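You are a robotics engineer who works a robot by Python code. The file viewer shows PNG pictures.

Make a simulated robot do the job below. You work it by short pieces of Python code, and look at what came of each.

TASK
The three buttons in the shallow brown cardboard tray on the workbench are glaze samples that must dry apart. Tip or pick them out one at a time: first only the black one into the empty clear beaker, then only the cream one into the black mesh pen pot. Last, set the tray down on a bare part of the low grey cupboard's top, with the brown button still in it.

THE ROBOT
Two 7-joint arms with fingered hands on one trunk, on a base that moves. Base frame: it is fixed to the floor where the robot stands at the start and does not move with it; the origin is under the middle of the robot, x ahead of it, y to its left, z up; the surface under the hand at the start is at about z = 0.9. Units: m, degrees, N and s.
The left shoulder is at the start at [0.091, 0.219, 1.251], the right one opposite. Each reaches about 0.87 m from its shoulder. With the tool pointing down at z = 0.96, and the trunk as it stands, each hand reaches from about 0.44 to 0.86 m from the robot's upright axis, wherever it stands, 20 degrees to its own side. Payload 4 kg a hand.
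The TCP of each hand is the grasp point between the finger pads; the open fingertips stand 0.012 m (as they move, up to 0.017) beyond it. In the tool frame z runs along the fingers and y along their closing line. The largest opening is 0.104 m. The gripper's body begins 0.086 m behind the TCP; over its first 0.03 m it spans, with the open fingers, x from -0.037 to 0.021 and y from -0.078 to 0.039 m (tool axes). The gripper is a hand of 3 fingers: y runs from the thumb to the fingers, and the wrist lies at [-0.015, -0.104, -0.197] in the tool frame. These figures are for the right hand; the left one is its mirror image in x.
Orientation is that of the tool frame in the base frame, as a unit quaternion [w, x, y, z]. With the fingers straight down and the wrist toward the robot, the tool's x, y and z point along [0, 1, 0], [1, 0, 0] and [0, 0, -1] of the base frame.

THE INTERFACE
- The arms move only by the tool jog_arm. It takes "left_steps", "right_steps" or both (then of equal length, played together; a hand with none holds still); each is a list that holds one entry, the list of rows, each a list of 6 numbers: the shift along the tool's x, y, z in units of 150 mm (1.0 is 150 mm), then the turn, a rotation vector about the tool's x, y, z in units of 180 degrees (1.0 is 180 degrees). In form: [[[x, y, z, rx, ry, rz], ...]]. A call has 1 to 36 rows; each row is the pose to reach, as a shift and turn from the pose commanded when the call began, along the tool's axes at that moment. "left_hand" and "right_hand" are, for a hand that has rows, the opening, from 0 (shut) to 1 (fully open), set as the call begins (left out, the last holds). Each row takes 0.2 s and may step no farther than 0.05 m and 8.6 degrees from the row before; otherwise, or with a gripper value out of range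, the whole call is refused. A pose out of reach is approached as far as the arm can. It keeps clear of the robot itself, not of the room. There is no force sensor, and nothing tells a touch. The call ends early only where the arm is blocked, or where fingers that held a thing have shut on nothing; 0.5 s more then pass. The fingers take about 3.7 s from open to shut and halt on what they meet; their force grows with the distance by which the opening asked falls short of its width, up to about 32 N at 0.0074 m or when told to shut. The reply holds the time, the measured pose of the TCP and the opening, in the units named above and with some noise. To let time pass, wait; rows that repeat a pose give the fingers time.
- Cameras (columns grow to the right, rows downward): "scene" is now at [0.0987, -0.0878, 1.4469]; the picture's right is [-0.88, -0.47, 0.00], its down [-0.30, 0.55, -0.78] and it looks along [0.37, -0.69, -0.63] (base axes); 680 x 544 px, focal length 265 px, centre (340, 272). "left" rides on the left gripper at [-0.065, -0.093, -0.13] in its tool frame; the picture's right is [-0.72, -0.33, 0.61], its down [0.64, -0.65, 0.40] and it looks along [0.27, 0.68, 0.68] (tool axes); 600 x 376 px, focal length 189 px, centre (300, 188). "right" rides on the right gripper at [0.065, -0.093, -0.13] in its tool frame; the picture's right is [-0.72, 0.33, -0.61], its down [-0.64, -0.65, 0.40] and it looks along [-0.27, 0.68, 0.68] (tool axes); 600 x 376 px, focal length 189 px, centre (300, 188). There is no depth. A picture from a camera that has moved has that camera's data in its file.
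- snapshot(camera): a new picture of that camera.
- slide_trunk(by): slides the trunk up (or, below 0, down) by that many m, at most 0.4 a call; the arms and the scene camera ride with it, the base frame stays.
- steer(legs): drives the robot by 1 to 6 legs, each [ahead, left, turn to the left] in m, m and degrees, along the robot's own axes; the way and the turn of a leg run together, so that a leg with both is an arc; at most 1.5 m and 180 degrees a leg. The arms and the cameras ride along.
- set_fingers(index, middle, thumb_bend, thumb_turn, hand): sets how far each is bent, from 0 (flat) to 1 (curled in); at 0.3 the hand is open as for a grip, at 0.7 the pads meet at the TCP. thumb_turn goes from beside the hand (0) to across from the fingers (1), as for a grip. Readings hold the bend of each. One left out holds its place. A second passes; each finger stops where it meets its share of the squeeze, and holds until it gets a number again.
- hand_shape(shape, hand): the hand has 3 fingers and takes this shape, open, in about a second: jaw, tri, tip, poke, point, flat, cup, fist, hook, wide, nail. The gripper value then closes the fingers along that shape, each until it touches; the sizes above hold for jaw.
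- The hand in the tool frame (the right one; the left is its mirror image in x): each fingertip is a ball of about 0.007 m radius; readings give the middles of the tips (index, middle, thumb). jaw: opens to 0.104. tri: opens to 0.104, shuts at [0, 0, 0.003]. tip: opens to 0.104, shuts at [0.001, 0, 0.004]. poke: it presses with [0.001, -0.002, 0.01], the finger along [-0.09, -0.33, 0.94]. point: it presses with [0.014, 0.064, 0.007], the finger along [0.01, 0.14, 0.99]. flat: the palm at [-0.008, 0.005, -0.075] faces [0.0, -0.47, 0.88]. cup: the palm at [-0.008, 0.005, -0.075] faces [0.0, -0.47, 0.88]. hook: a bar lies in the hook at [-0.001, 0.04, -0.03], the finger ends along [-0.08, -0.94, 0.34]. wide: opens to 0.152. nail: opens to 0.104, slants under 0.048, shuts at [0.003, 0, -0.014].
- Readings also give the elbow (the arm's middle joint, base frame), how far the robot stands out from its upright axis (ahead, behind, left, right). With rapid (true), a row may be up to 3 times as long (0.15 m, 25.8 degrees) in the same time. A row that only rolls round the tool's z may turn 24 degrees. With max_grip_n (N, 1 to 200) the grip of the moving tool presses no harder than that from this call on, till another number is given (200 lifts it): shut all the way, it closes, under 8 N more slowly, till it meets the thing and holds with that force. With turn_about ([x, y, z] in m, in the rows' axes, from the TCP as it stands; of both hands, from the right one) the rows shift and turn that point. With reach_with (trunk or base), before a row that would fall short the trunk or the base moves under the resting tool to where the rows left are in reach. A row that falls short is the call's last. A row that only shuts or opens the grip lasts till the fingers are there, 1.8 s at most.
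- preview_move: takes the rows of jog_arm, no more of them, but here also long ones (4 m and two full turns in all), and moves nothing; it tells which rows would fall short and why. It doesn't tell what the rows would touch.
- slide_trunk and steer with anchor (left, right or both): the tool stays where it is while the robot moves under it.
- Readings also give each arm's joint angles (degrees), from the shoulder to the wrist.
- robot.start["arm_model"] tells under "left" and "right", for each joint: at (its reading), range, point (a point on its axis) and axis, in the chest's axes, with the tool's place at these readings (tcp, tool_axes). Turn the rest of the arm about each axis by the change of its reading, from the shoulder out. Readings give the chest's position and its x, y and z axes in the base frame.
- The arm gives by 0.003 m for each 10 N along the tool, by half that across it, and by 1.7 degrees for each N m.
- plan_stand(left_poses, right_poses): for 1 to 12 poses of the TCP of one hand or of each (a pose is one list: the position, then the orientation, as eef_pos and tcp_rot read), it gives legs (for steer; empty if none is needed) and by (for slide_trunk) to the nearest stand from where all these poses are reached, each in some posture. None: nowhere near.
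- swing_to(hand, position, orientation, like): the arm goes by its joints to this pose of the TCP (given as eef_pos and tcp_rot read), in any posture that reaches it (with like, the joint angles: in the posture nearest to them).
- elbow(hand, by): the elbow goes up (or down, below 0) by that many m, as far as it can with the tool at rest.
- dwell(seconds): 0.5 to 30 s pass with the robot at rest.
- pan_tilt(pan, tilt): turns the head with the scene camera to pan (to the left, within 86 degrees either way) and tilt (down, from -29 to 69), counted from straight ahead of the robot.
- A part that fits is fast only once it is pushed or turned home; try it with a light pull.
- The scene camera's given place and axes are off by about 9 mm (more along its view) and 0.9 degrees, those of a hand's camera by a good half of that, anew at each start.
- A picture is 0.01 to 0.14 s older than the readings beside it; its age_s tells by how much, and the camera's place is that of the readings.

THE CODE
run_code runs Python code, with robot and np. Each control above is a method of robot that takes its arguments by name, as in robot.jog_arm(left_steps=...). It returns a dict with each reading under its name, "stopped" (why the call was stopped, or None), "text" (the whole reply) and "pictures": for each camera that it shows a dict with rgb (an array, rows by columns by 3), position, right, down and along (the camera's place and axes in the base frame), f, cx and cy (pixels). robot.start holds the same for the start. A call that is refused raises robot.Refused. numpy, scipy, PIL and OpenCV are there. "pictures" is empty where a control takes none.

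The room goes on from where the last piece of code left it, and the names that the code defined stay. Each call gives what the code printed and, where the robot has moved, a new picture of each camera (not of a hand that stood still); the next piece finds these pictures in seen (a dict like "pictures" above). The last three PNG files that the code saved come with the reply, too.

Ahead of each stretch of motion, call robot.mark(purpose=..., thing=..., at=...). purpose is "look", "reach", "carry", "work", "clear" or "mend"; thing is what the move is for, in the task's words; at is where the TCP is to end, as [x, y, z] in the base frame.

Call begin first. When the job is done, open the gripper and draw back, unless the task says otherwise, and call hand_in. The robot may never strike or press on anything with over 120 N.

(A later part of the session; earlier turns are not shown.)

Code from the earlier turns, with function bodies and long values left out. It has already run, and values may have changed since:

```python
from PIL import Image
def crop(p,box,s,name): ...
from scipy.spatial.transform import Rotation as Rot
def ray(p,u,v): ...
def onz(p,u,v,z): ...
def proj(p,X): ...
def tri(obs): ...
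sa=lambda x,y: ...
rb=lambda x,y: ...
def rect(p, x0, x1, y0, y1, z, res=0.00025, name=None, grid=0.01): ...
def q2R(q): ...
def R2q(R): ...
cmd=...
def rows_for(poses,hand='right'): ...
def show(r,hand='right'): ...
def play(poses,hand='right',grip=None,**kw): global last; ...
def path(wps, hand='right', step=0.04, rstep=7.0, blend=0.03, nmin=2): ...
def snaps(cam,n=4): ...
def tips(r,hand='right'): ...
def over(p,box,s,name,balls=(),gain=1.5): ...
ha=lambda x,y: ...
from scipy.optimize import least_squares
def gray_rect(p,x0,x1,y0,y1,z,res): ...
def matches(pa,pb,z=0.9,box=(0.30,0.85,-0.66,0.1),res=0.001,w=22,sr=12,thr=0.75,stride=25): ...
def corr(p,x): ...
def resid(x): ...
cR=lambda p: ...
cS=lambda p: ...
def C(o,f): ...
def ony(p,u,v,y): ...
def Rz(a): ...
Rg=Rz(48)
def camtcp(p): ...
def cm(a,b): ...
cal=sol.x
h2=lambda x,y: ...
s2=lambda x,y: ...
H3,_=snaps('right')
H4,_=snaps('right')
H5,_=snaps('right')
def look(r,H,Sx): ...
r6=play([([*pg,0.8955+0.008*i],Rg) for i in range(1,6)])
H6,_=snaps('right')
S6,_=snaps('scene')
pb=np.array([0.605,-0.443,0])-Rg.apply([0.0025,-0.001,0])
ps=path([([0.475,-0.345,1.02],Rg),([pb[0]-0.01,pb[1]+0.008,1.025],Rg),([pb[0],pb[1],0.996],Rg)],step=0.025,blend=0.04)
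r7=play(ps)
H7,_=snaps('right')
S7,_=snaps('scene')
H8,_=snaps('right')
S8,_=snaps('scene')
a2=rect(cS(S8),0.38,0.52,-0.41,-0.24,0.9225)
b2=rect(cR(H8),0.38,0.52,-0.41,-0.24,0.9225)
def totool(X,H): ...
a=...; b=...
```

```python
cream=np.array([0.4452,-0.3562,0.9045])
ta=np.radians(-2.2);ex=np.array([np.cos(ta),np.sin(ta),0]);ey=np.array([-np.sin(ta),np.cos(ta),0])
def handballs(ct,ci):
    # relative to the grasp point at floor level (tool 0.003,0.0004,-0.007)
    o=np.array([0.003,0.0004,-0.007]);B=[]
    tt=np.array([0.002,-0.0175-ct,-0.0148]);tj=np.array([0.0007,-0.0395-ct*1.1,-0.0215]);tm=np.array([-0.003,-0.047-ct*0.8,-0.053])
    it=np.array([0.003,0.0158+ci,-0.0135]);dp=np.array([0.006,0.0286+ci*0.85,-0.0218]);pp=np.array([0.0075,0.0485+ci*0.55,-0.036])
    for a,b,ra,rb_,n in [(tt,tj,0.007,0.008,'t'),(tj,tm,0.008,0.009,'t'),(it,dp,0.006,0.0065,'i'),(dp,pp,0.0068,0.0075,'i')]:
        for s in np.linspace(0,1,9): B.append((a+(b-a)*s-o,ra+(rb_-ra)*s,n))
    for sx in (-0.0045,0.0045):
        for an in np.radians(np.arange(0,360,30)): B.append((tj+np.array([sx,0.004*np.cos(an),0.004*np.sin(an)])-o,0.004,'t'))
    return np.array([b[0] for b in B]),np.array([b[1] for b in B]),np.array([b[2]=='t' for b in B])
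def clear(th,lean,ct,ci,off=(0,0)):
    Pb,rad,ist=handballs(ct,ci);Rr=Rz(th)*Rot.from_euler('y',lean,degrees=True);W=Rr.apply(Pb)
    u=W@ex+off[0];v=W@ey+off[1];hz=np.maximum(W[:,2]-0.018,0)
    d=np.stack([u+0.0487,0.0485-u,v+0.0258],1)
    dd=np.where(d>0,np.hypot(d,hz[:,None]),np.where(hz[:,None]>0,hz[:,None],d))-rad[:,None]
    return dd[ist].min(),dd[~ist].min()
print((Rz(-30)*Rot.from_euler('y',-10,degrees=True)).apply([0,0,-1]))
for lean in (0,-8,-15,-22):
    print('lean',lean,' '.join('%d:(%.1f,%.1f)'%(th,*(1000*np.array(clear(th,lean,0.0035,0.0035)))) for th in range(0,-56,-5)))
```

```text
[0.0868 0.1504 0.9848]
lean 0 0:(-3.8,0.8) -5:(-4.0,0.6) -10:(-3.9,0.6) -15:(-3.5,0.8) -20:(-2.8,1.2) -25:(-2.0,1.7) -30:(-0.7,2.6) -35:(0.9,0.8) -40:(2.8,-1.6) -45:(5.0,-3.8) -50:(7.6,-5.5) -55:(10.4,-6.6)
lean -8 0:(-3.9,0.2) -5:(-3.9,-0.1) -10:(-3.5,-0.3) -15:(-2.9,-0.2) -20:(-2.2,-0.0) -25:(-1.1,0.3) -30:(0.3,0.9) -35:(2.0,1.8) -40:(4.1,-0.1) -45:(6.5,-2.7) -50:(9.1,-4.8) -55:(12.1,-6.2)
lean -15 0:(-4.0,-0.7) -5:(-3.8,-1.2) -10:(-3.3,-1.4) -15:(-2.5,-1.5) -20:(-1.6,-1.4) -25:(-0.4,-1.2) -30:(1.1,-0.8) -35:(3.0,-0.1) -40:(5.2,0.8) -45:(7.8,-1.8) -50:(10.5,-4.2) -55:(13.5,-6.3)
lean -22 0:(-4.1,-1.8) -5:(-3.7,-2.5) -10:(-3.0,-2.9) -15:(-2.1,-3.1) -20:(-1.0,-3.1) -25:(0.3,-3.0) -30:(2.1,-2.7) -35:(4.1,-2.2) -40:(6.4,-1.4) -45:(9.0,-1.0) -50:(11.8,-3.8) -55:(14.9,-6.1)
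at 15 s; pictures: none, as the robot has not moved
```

```python
Rc=Rz(-36)*Rot.from_euler('y',-5,degrees=True)
lat=Rz(-36).apply([1,0,0])
pc=cream-Rc.apply([0.003,0.0004,-0.007]);print(pc)
print(clear(-36,-5,0.0035,0.0035),clear(-36,-5,0.0035,0.0035,off=(0.0006,0.0008)))
tgt=pc+lat*0.002
ps=path([([0.585,-0.425,1.03],Rz(38)),([tgt[0]+0.02,tgt[1]-0.005,1.0],Rz(-28)),([tgt[0],tgt[1],0.945],Rc),([tgt[0],tgt[1],pc[2]+0.016],Rc)],step=0.03,rstep=8,blend=0.04)+[(tgt+[0,0,0.012],Rc),(tgt+[0,0,0.010],Rc)]
print(len(ps),robot.preview_move(right_steps=[rows_for(ps+[(pc-[0,0,0.002],Rc)])])['text'])
robot.mark(purpose='reach',thing='cream button',at=[float(v) for v in pc])
r9=play(ps,grip=0.0255/0.104)
H9,_=snaps('right');S9,_=snaps('scene');print(camtcp(H9),tgt)
over(cR(H9),(220,130,380,300),6,'a.png',[(t,0.007) for t in tips(r9)]+[(cream+[0,0,0.003],0.01)],gain=2)
over(cS(S9),(205,280,315,390),9,'b.png',[],gain=2)
```

```text
[ 0.4428 -0.3589  0.8978]
(np.float64(0.0019550993261306417), np.float64(0.0014100696377274376)) (np.float64(0.002555099326130645), np.float64(0.0020590050001297886))
17 every row is in reach
right fingertips at the last pose, as now bent (base frame): [[0.462, -0.368, 0.909], [0.435, -0.358, 0.945], [0.422, -0.34, 0.911]]
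t 18.8 stopped None
  eef_pos [0.4437, -0.3557, 0.9097]
  tcp_rot [0.02, 0.89, 0.454, -0.038]
  opening 0.0266
  bend [0.71, 0.93, 0.5, 1.0]
  fingertips [[0.0011, 0.0203, -0.0144], [-0.0087, -0.0042, -0.0476], [0.0032, -0.0205, -0.0144]]
  joint angles [11.9, 73.8, -30.6, 132.0, 28.5, -90.3, 87.2]
  elbow [0.1397, -0.5271, 1.1421]
  trunk [-0.648, 0.292] base [-0.0006, -0.0006, -0.0]
  tips base [[0.4615, -0.3657, 0.924], [0.4376, -0.3569, 0.9579], [0.4297, -0.3401, 0.9237]]
[ 0.4435 -0.3565  0.9091] [ 0.4439 -0.3573  0.8978]
at 19 s; pictures: scene, right, a.png, b.png
```

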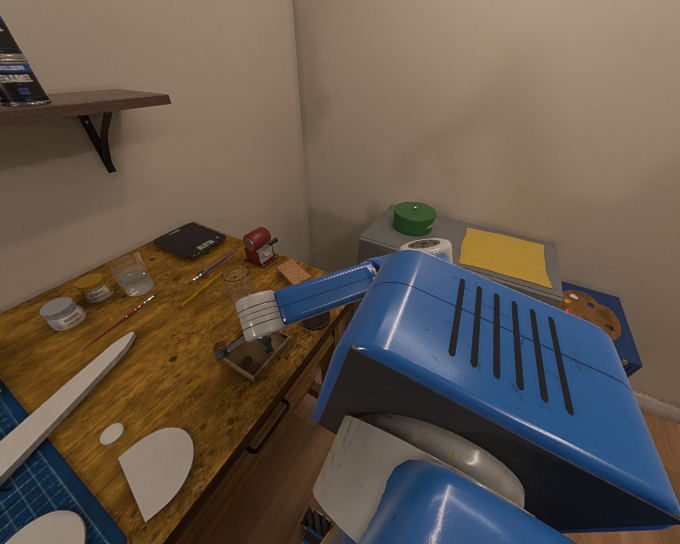

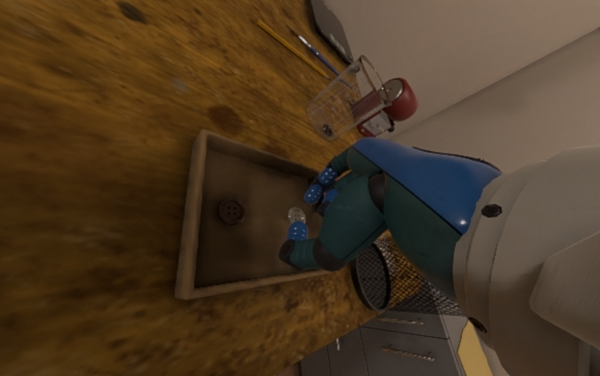

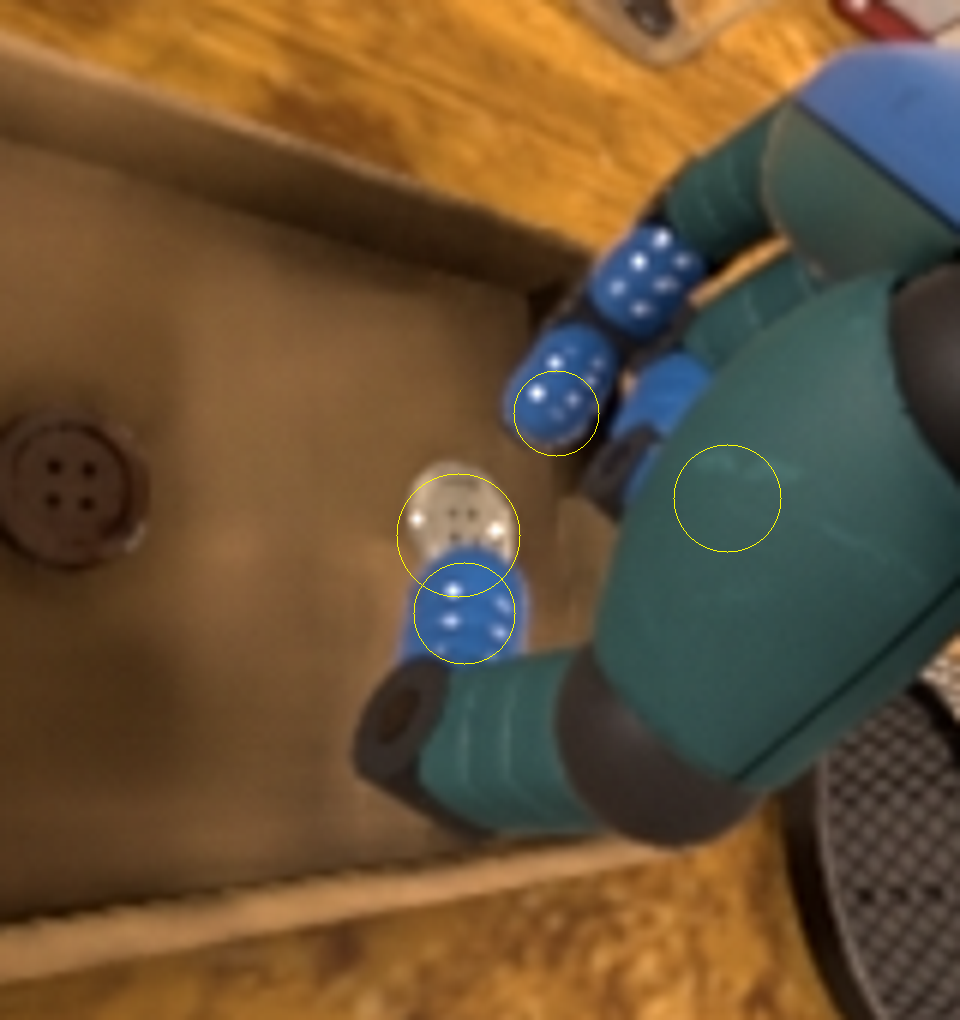

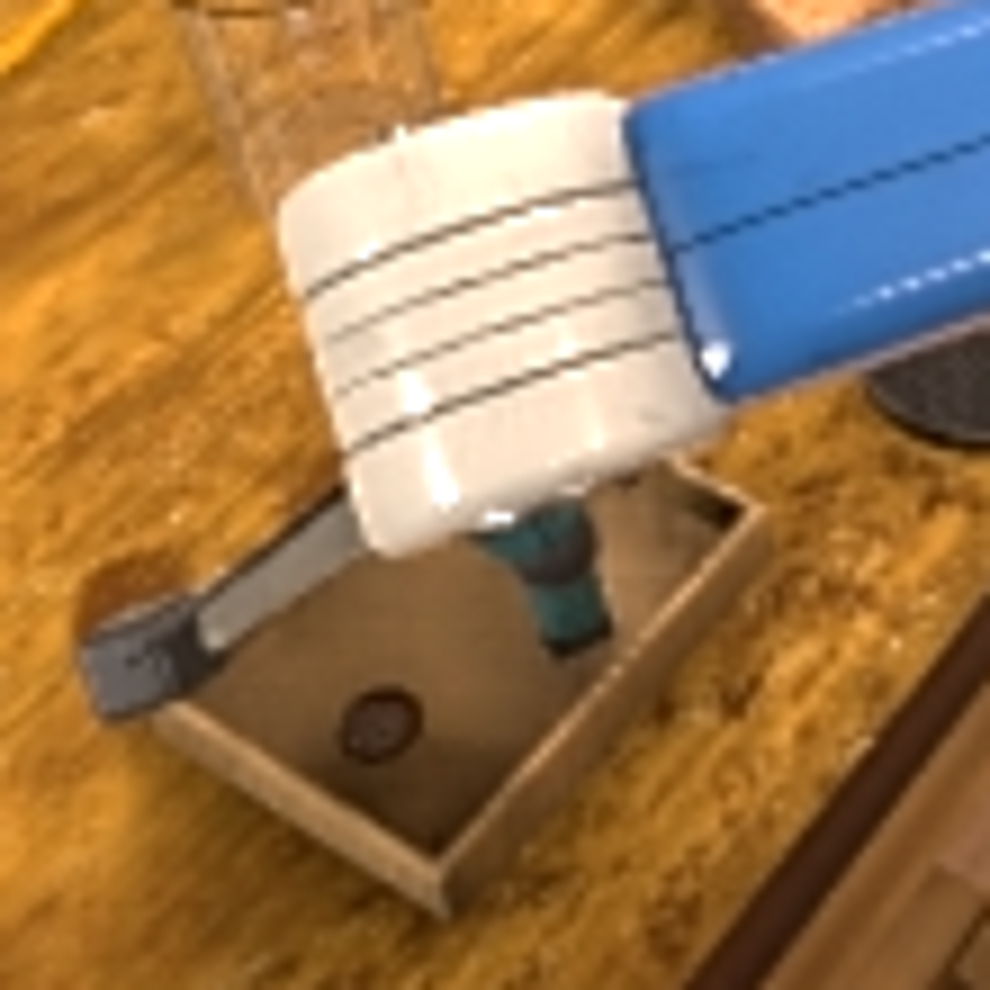

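```python
Xc=onz(cR(H9),220+464/6,130+525/6,0.9078);print(Xc,totool(Xc,H9))
Xb=onz(cR(H5),301.4,215.6,0.9078);g=totool(Xb,H5);print('black in tool',g)
want=Xc-Rc.apply(g);print('want',want,'now',camtcp(H9),'delta tool',Rz(-36).inv().apply(want-camtcp(H9)))
rect(cR(H9),0.38,0.52,-0.41,-0.24,0.9225,name='c.png');
```

```text
[ 0.4469 -0.3575  0.9078] [0.0013 0.0033 0.0012]
black in tool [ 0.0038 -0.0007 -0.0101]
want [ 0.4447 -0.3617  0.898 ] now [ 0.4435 -0.3565  0.9091] delta tool [-0.0034  0.0041  0.0111]
at 19 s; pictures: c.png
```

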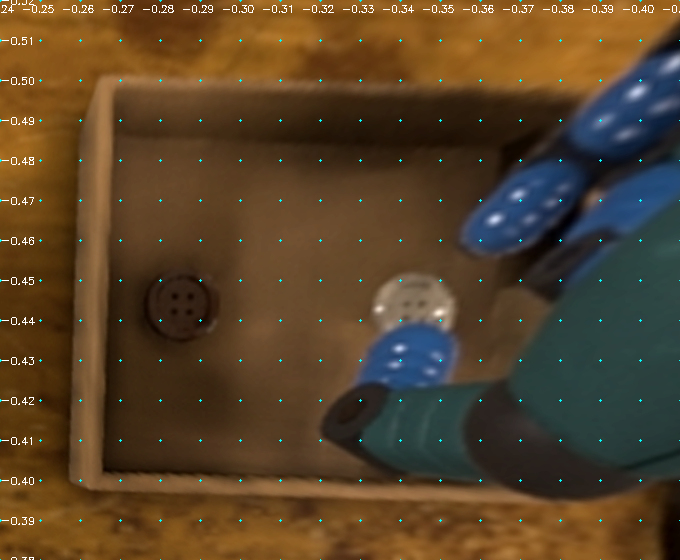

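```python
for k,(a,b) in {'mdip':((805,360),(242,198)),'mpip':((835,185),(172,210))}.items():
    X,e=tri([(cR(H8),210+a[0]/7,160+a[1]/7),(cS(S8),190+b[0]/6,230+b[1]/6)]);T=totool(X,H8);print('open',k,T,e,Rc.apply(T)+[0.4445,-0.3597,0.8975])
```

```text
open mdip [-0.006   0.0038 -0.03  ] [0.0004, 0.0004] [ 0.4456 -0.3646  0.928 ]
open mpip [-0.0017  0.0315 -0.0326] [0.0013, 0.0013] [ 0.4707 -0.3773  0.9301]
at 19 s; pictures: none, as the robot has not moved
```

```python
pq=np.array([0.4447,-0.3598])
r10=play([([*pq,0.904],Rc),([*pq,0.9005],Rc),([*pq,0.8975],Rc),([*pq,0.8955],Rc)])
H10,_=snaps('right');S10,_=snaps('scene');print(camtcp(H10))
over(cR(H10),(250,160,370,290),8,'a.png',[],gain=2)
over(cS(S10),(205,280,315,390),9,'b.png',[],gain=2)
```

```text
t 19.7 stopped None
  eef_pos [0.4438, -0.3568, 0.899]
  tcp_rot [0.022, 0.89, 0.455, -0.038]
  opening 0.0266
  bend [0.71, 0.93, 0.5, 1.0]
  fingertips [[0.0011, 0.0203, -0.0144], [-0.0087, -0.0042, -0.0476], [0.0032, -0.0205, -0.0144]]
  joint angles [11.1, 73.1, -31.5, 130.9, 26.7, -88.9, 87.2]
  elbow [0.1352, -0.5218, 1.1332]
  trunk [-0.648, 0.292] base [-0.0006, -0.0006, -0.0]
  tips base [[0.4616, -0.3667, 0.9133], [0.4376, -0.3579, 0.9472], [0.4297, -0.3412, 0.913]]
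[ 0.4432 -0.3574  0.8979]
at 20 s; pictures: scene, right, a.png, b.png
```

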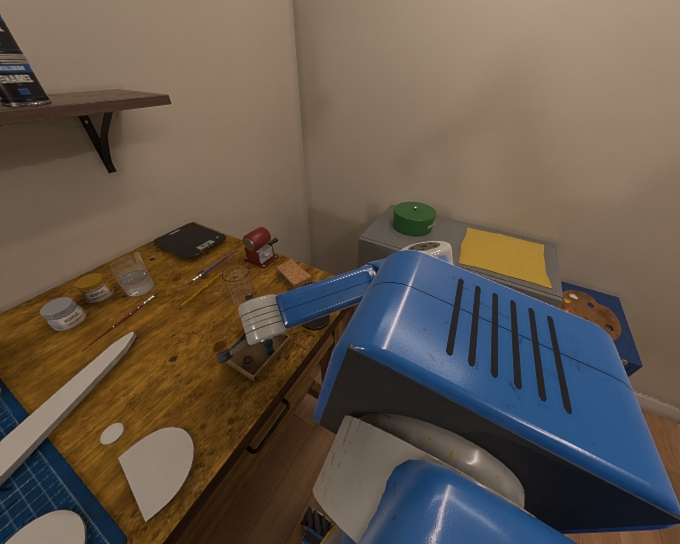

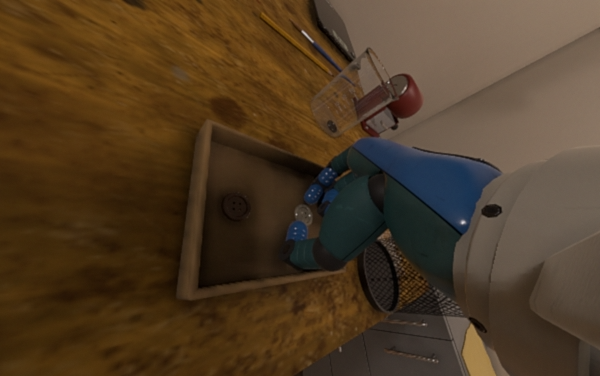

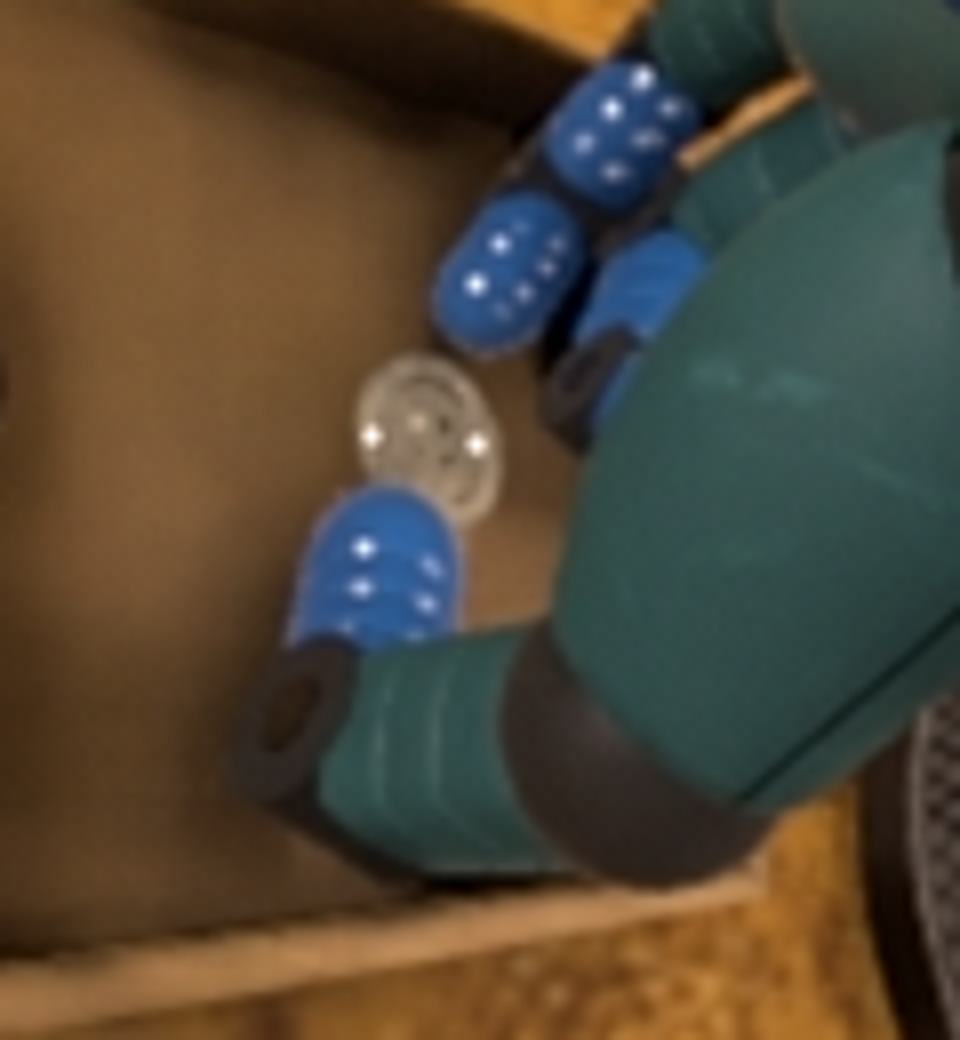

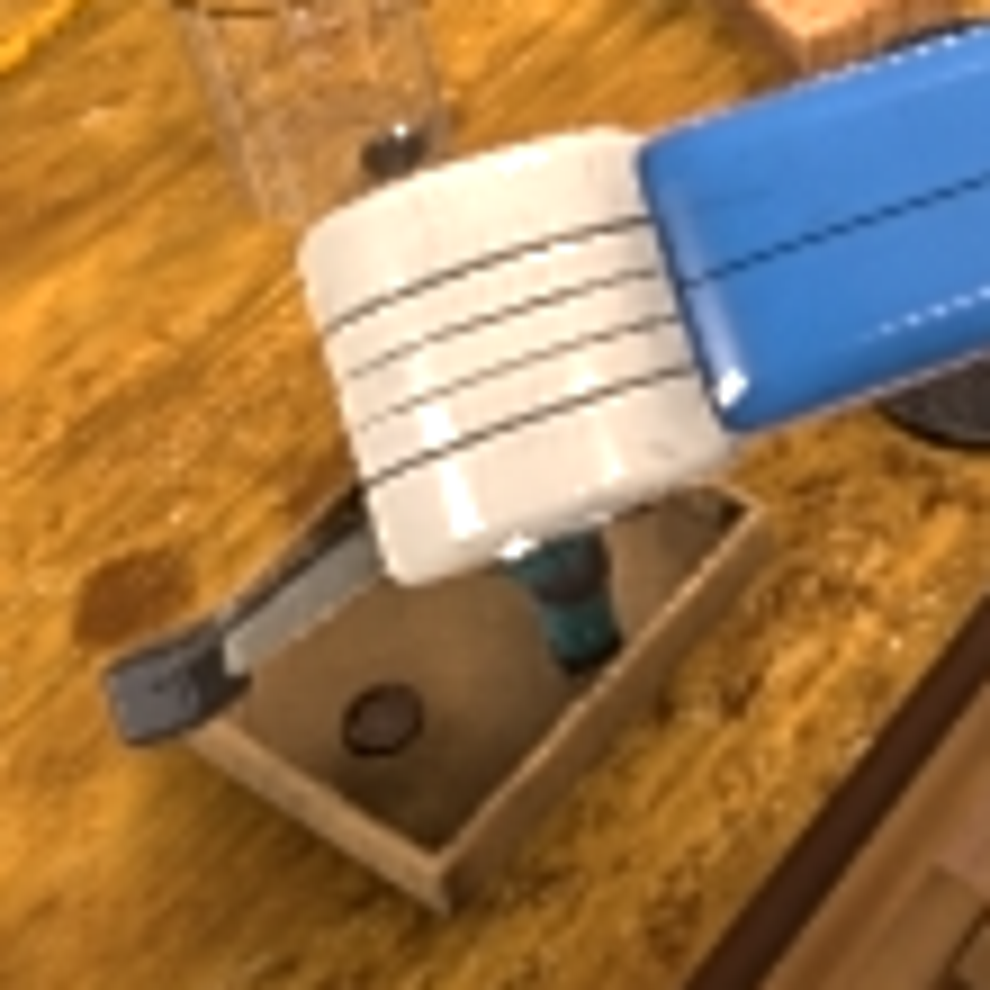

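```python
Xc=onz(cR(H10),250+429/8,160+440/8,0.9078);print(Xc,totool(Xc,H10))
# hand height from bench texture, against the calibrated scene picture
def handfix(H,ref):
    pa=cR(H);m=matches(ref,pa,z=cal[18],thr=0.7)
    def f(x):
        q=dict(pa);q['position']=pa['position']+x[:3]
        return np.concatenate([(onz(ref,*ua,cal[18])-onz(q,*ub,cal[18]))[:2]/0.001 for ua,ub,_,_ in m])
    s=least_squares(f,np.zeros(3),loss='soft_l1',x_scale=0.001);return camtcp(H)+s.x,len(m)
for nm,H in [('H3',H3),('H4',H4),('H5',H5),('H9',H9),('H10',H10)]: print(nm,camtcp(H),handfix(H,cS(S8)))
```

```text
[ 0.446  -0.356   0.9078] [ 0.0019  0.0015 -0.0101]
H3 [ 0.4465 -0.3234  0.8969] (array([ 0.4486, -0.3237,  0.8976]), 54)
H4 [ 0.4489 -0.325   0.8981] (array([ 0.4501, -0.3247,  0.8968]), 55)
H5 [ 0.4489 -0.324   0.8977] (array([ 0.4498, -0.3239,  0.8978]), 56)
H9 [ 0.4435 -0.3565  0.9091] (array([ 0.4422, -0.3556,  0.9089]), 67)
H10 [ 0.4432 -0.3574  0.8979] (array([ 0.4426, -0.3577,  0.898 ]), 62)
at 20 s; pictures: none, as the robot has not moved
```

```python
r11=play([([*pq,0.8952],Rc)],grip=0,max_grip_n=5)
H11,_=snaps('right');print(camtcp(H11))
over(cR(H11),(250,160,370,290),8,'a.png',[],gain=2)
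```

```text
t 21.1 stopped None
  eef_pos [0.4431, -0.3563, 0.8983]
  tcp_rot [0.022, 0.89, 0.455, -0.038]
  opening 0.0174
  bend [0.73, 0.96, 0.5, 1.0]
  fingertips [[0.0028, 0.0147, -0.0138], [-0.009, -0.0034, -0.051], [0.0014, -0.0167, -0.0153]]
  joint angles [11.1, 73.1, -31.6, 130.8, 26.6, -88.8, 87.2]
  elbow [0.1352, -0.5218, 1.1332]
  trunk [-0.648, 0.292] base [-0.0006, -0.0006, -0.0]
  tips base [[0.4573, -0.3616, 0.9119], [0.4375, -0.3578, 0.9499], [0.4311, -0.3443, 0.9133]]
[ 0.4429 -0.3585  0.8971]
at 21 s; pictures: scene, right, a.png
```

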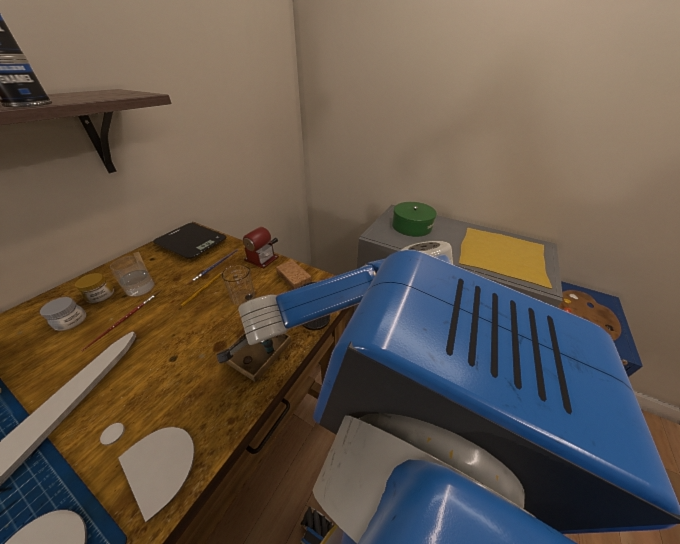

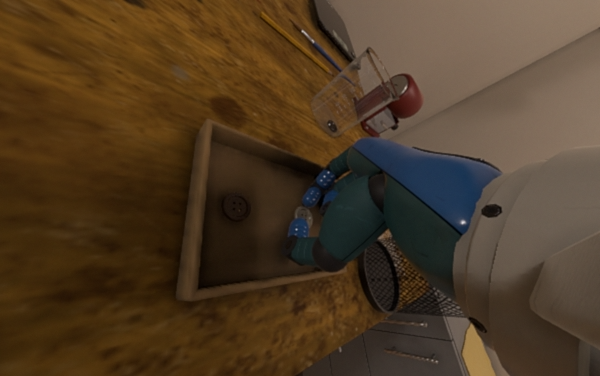

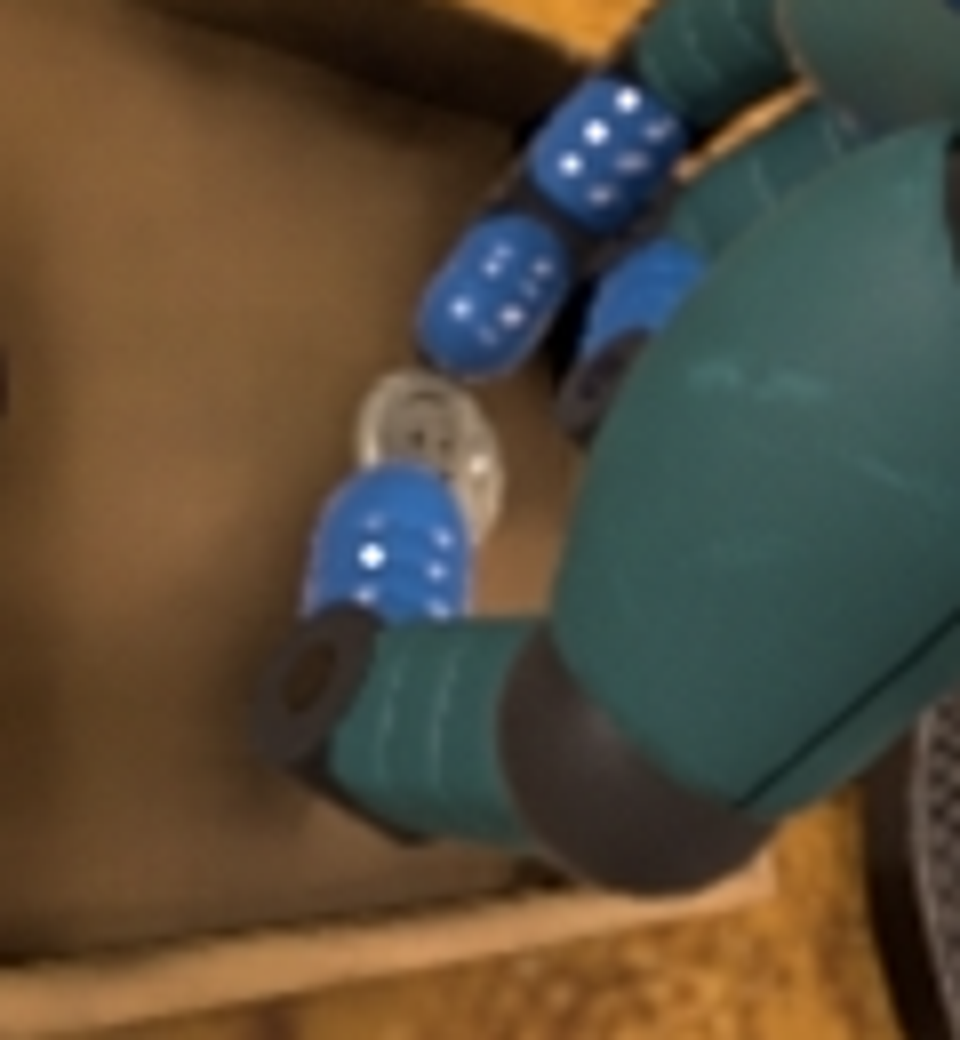

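```python
robot.mark(purpose='carry',thing='cream button',at=[0.376,-0.476,1.003])
pq2=np.array([0.4445,-0.3588])
r12=play([([*pq2,0.8952+0.008*i],Rc) for i in range(1,6)])
H12,_=snaps('right');S12,_=snaps('scene');print(camtcp(H12))
look(r12,H12,S12)
```

```text
t 22.5 stopped None
  eef_pos [0.4426, -0.3565, 0.937]
  tcp_rot [0.02, 0.89, 0.454, -0.037]
  opening 0.016
  bend [0.73, 1.0, 0.5, 1.0]
  fingertips [[0.0027, 0.0149, -0.0133], [-0.0088, -0.0019, -0.0567], [0.0014, -0.0167, -0.0153]]
  joint angles [13.1, 76.6, -28.0, 134.1, 33.1, -91.7, 87.1]
  elbow [0.1412, -0.531, 1.1566]
  trunk [-0.648, 0.292] base [-0.0006, -0.0006, -0.0]
  tips base [[0.4569, -0.3621, 0.9501], [0.4386, -0.3586, 0.9942], [0.4306, -0.3445, 0.9521]]
[ 0.4424 -0.3581  0.9356]
at 23 s; pictures: scene, right, a.png, b.png
```

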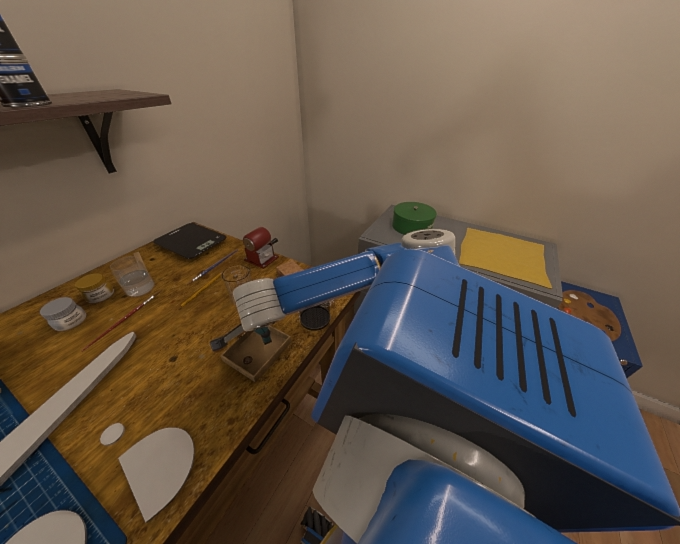

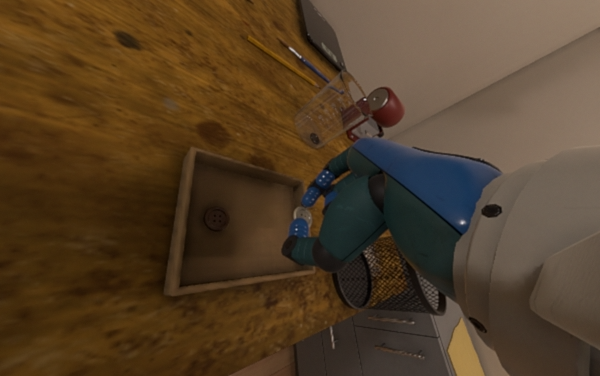

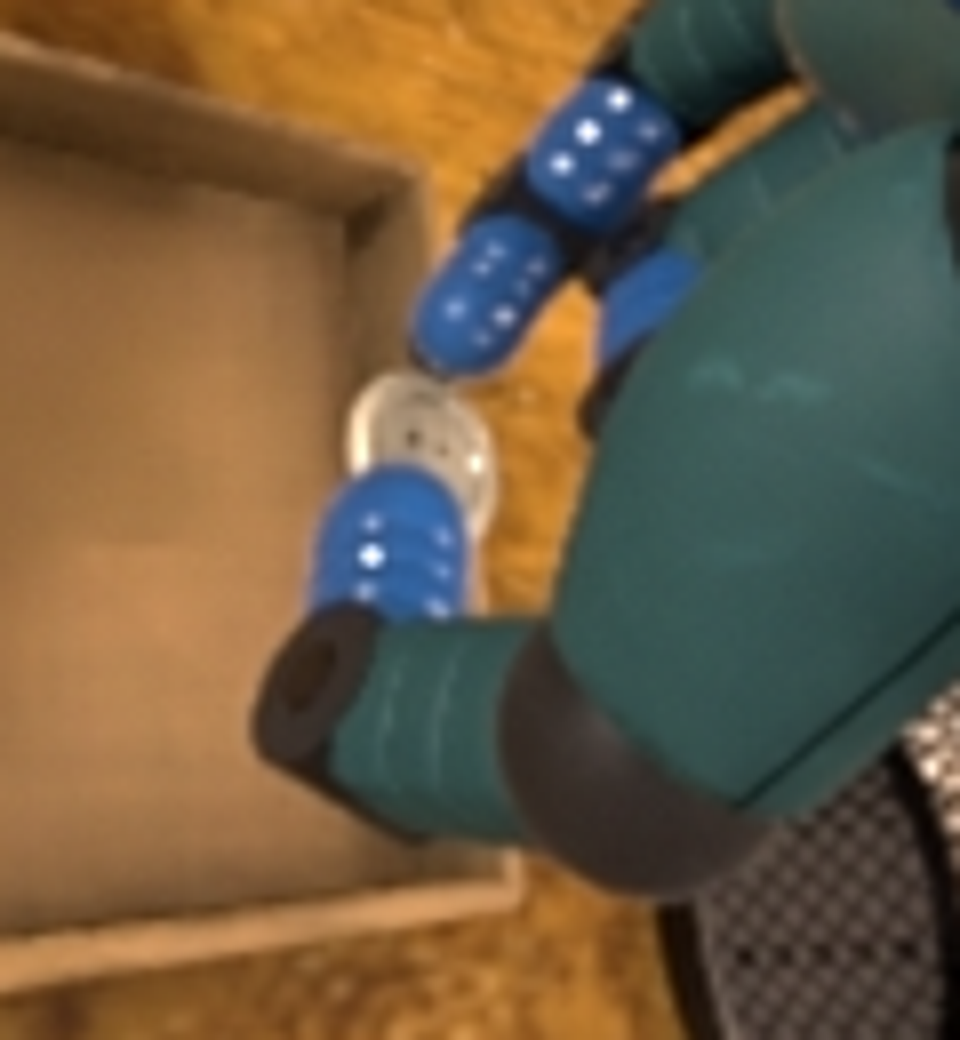

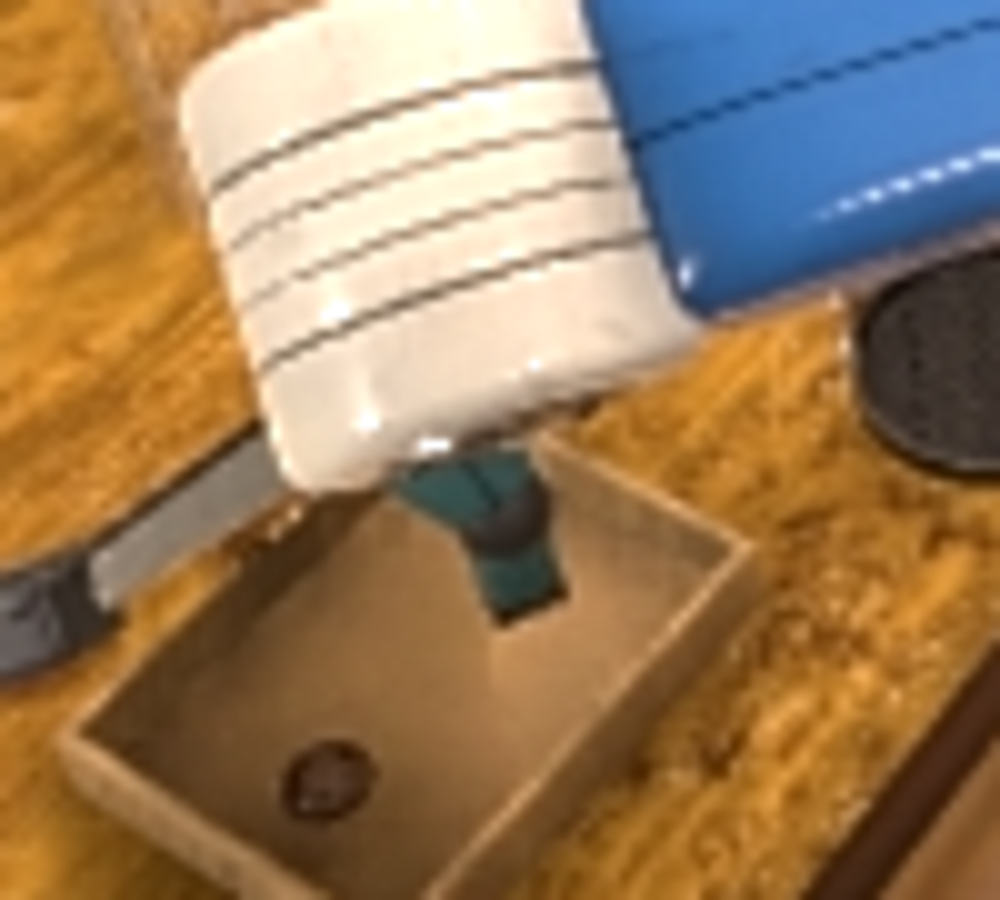

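```python
Rp=Rz(-2)
pp=np.array([0.377,-0.474,0])-Rp.apply([0.002,-0.001,0])
ps=path([([0.44,-0.372,1.025],Rz(-18)),([pp[0]+0.004,pp[1]+0.008,1.03],Rp),([pp[0],pp[1],1.003],Rp)],step=0.025,rstep=5,blend=0.035)
print(np.array([p for p,_ in ps]))
pv=robot.preview_move(right_steps=[rows_for(ps)])['text'];print(pv)
assert 'every row is in reach' in pv
robot.mark(purpose='carry',thing='cream button',at=[float(pp[0]),float(pp[1]),1.003])
r13=play(ps)
H13,_=snaps('right');S13,_=snaps('scene');print(camtcp(H13))
look(r13,H13,S13)
a=rect(cS(S13),0.31,0.44,-0.54,-0.41,1.003);b=rect(cR(H13),0.31,0.44,-0.54,-0.41,1.003)
Image.fromarray(np.hstack([a,b])).save('c.png')
```

```text
[[ 0.4439 -0.3605  0.9471]
 [ 0.4427 -0.364   0.9708]
 [ 0.4415 -0.3676  0.9944]
 [ 0.4377 -0.375   1.0131]
 [ 0.4299 -0.3885  1.0238]
 [ 0.4182 -0.4081  1.0269]
 [ 0.4055 -0.4291  1.028 ]
 [ 0.3927 -0.4502  1.0291]
 [ 0.3821 -0.468   1.0245]
 [ 0.379  -0.474   1.01  ]
 [ 0.3779 -0.476   1.003 ]]
every row is in reach
right fingertips at the last pose, as now bent (base frame): [[0.391, -0.471, 1.017], [0.374, -0.483, 1.061], [0.359, -0.471, 1.019]]
t 25.3 stopped None
  eef_pos [0.3762, -0.4743, 1.0034]
  tcp_rot [-0.002, 0.72, 0.694, 0.0]
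  opening 0.0163
  bend [0.73, 1.0, 0.5, 1.0]
  fingertips [[0.0027, 0.0149, -0.0133], [-0.0088, -0.0019, -0.0567], [0.0014, -0.0167, -0.0153]]
  joint angles [-45.1, 71.7, 40.6, 127.1, 71.2, -57.5, 17.2]
  elbow [-0.0504, -0.5226, 1.1883]
  trunk [-0.648, 0.292] base [-0.0006, -0.0006, -0.0]
  tips base [[0.3912, -0.4722, 1.0167], [0.3741, -0.4832, 1.0601], [0.3596, -0.4723, 1.0188]]
[ 0.3766 -0.4753  1.003 ]
at 25 s; pictures: scene, right, a.png, b.png, c.png
```

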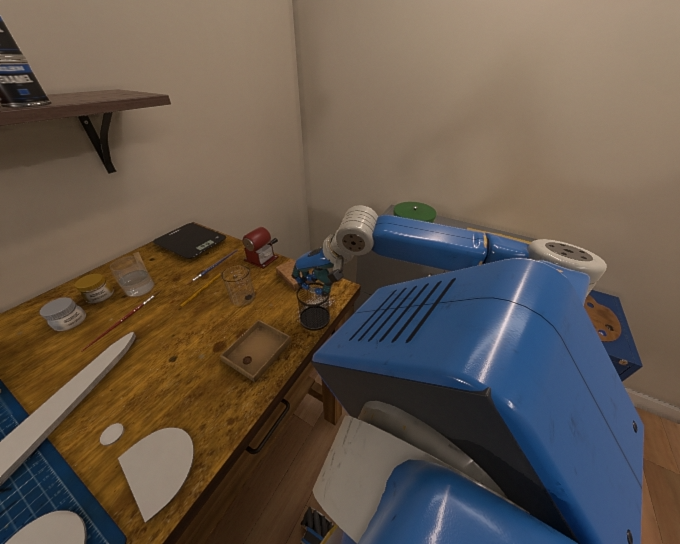

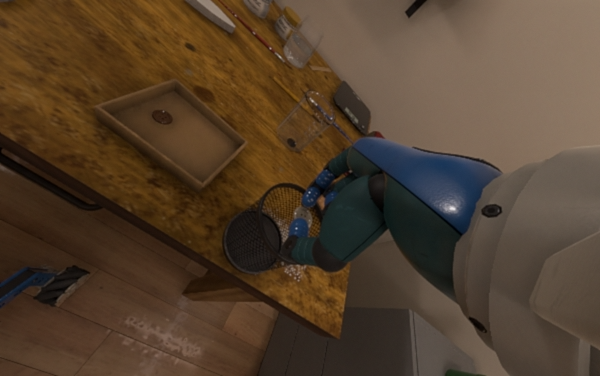

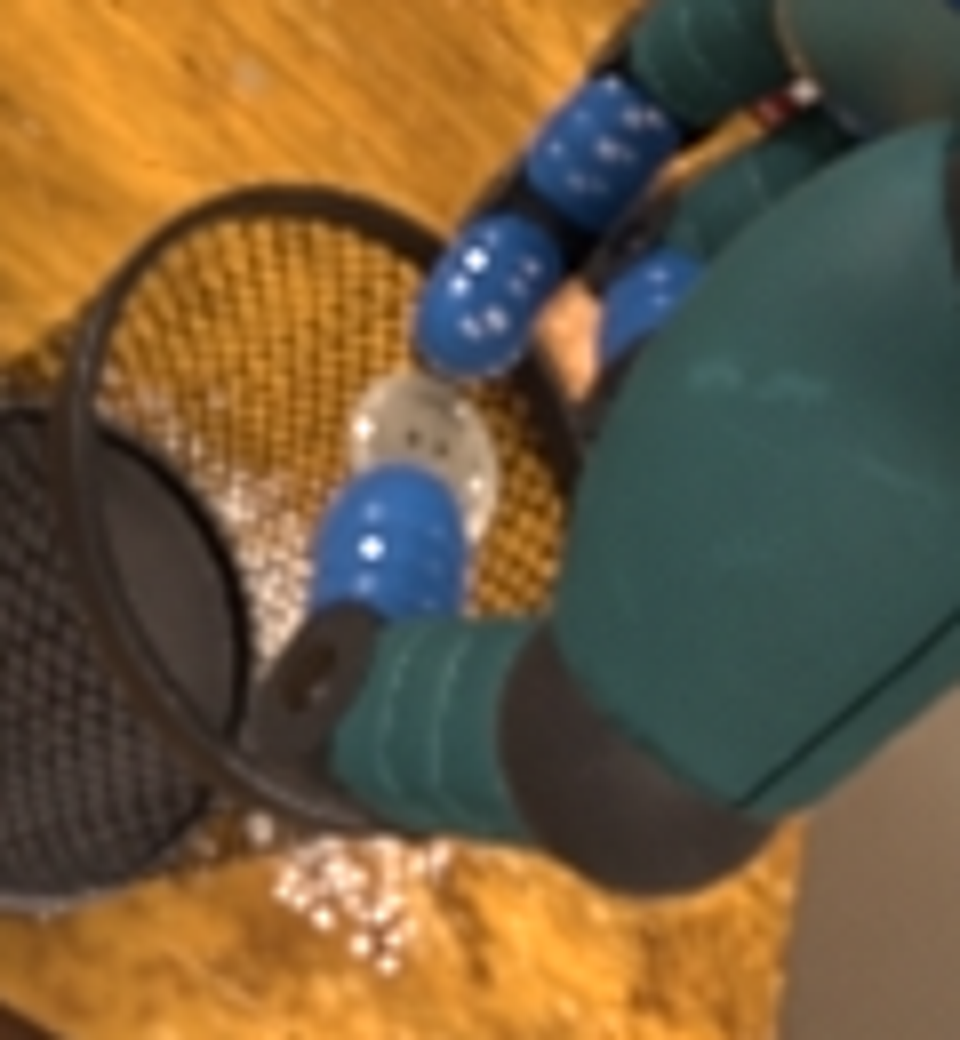

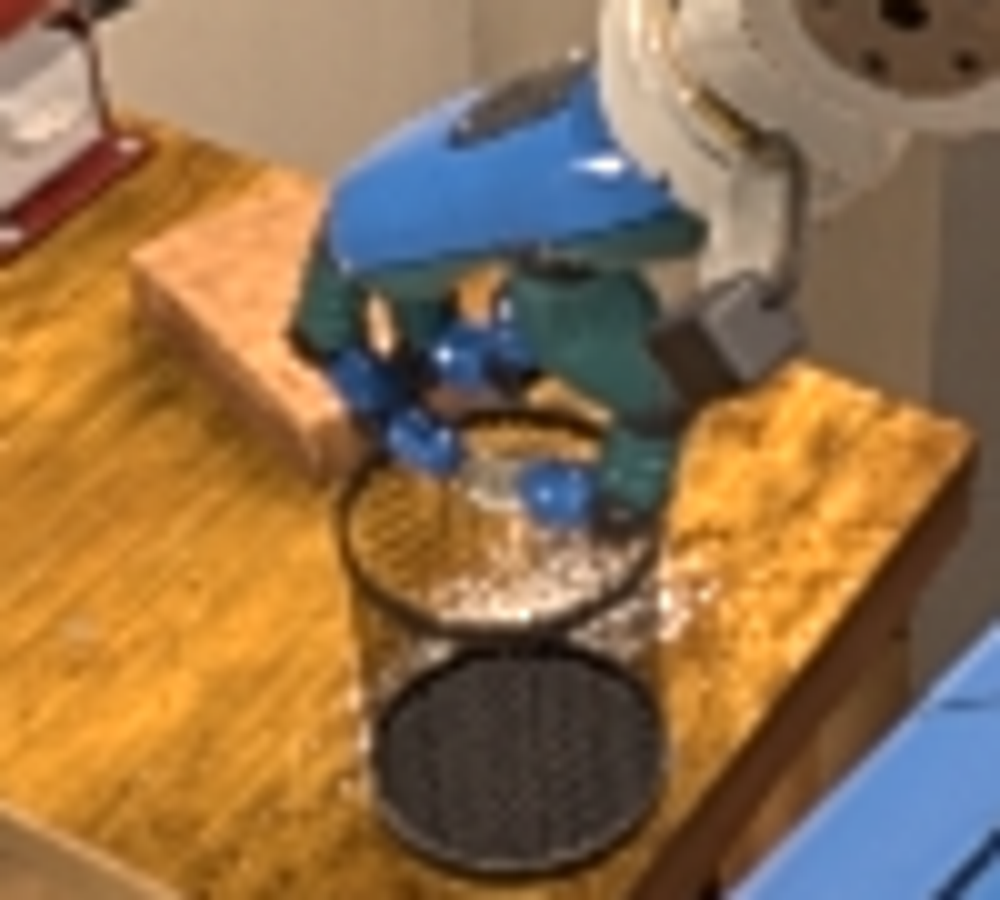

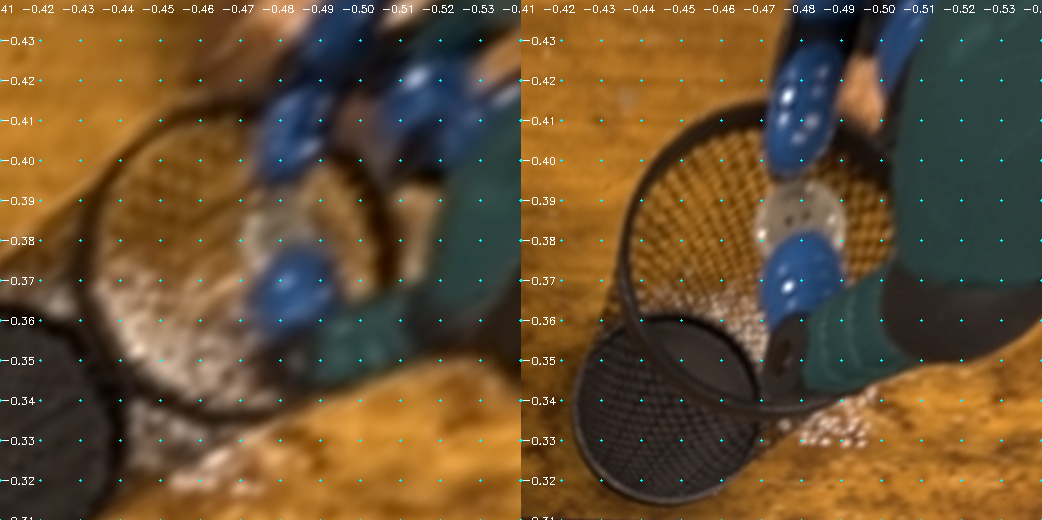

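```python
robot.mark(purpose='clear',thing='cream button',at=[float(pp[0]),float(pp[1]),1.003])
r14=play([(cmd['right'][0],Rp)],grip=0.034/0.104)
H14,_=snaps('right');S14,_=snaps('scene');print(camtcp(H14))
over(cR(H14),(210,160,350,290),7,'a.png',[],gain=2)
over(cS(S8),(340,180,660,420),4,'b.png',[],gain=1.6)
over(cS(S12),(340,180,660,420),4,'c.png',[],gain=1.6)
```

```text
t 26.5 stopped None
  eef_pos [0.3765, -0.4743, 1.0036]
  tcp_rot [-0.002, 0.72, 0.694, 0.0]
  opening 0.0335
  bend [0.69, 0.93, 0.49, 1.0]
  fingertips [[0.0018, 0.0241, -0.0137], [-0.0088, -0.0041, -0.0481], [0.0008, -0.0251, -0.0153]]
  joint angles [-45.1, 71.7, 40.7, 127.1, 71.2, -57.5, 17.3]
  elbow [-0.0504, -0.5226, 1.1883]
  trunk [-0.648, 0.292] base [-0.0006, -0.0006, -0.0]
  tips base [[0.4007, -0.4734, 1.0172], [0.3722, -0.4831, 1.0517], [0.3515, -0.4726, 1.019]]
[ 0.377  -0.4752  1.0032]
at 27 s; pictures: scene, right, a.png, b.png, c.png
```

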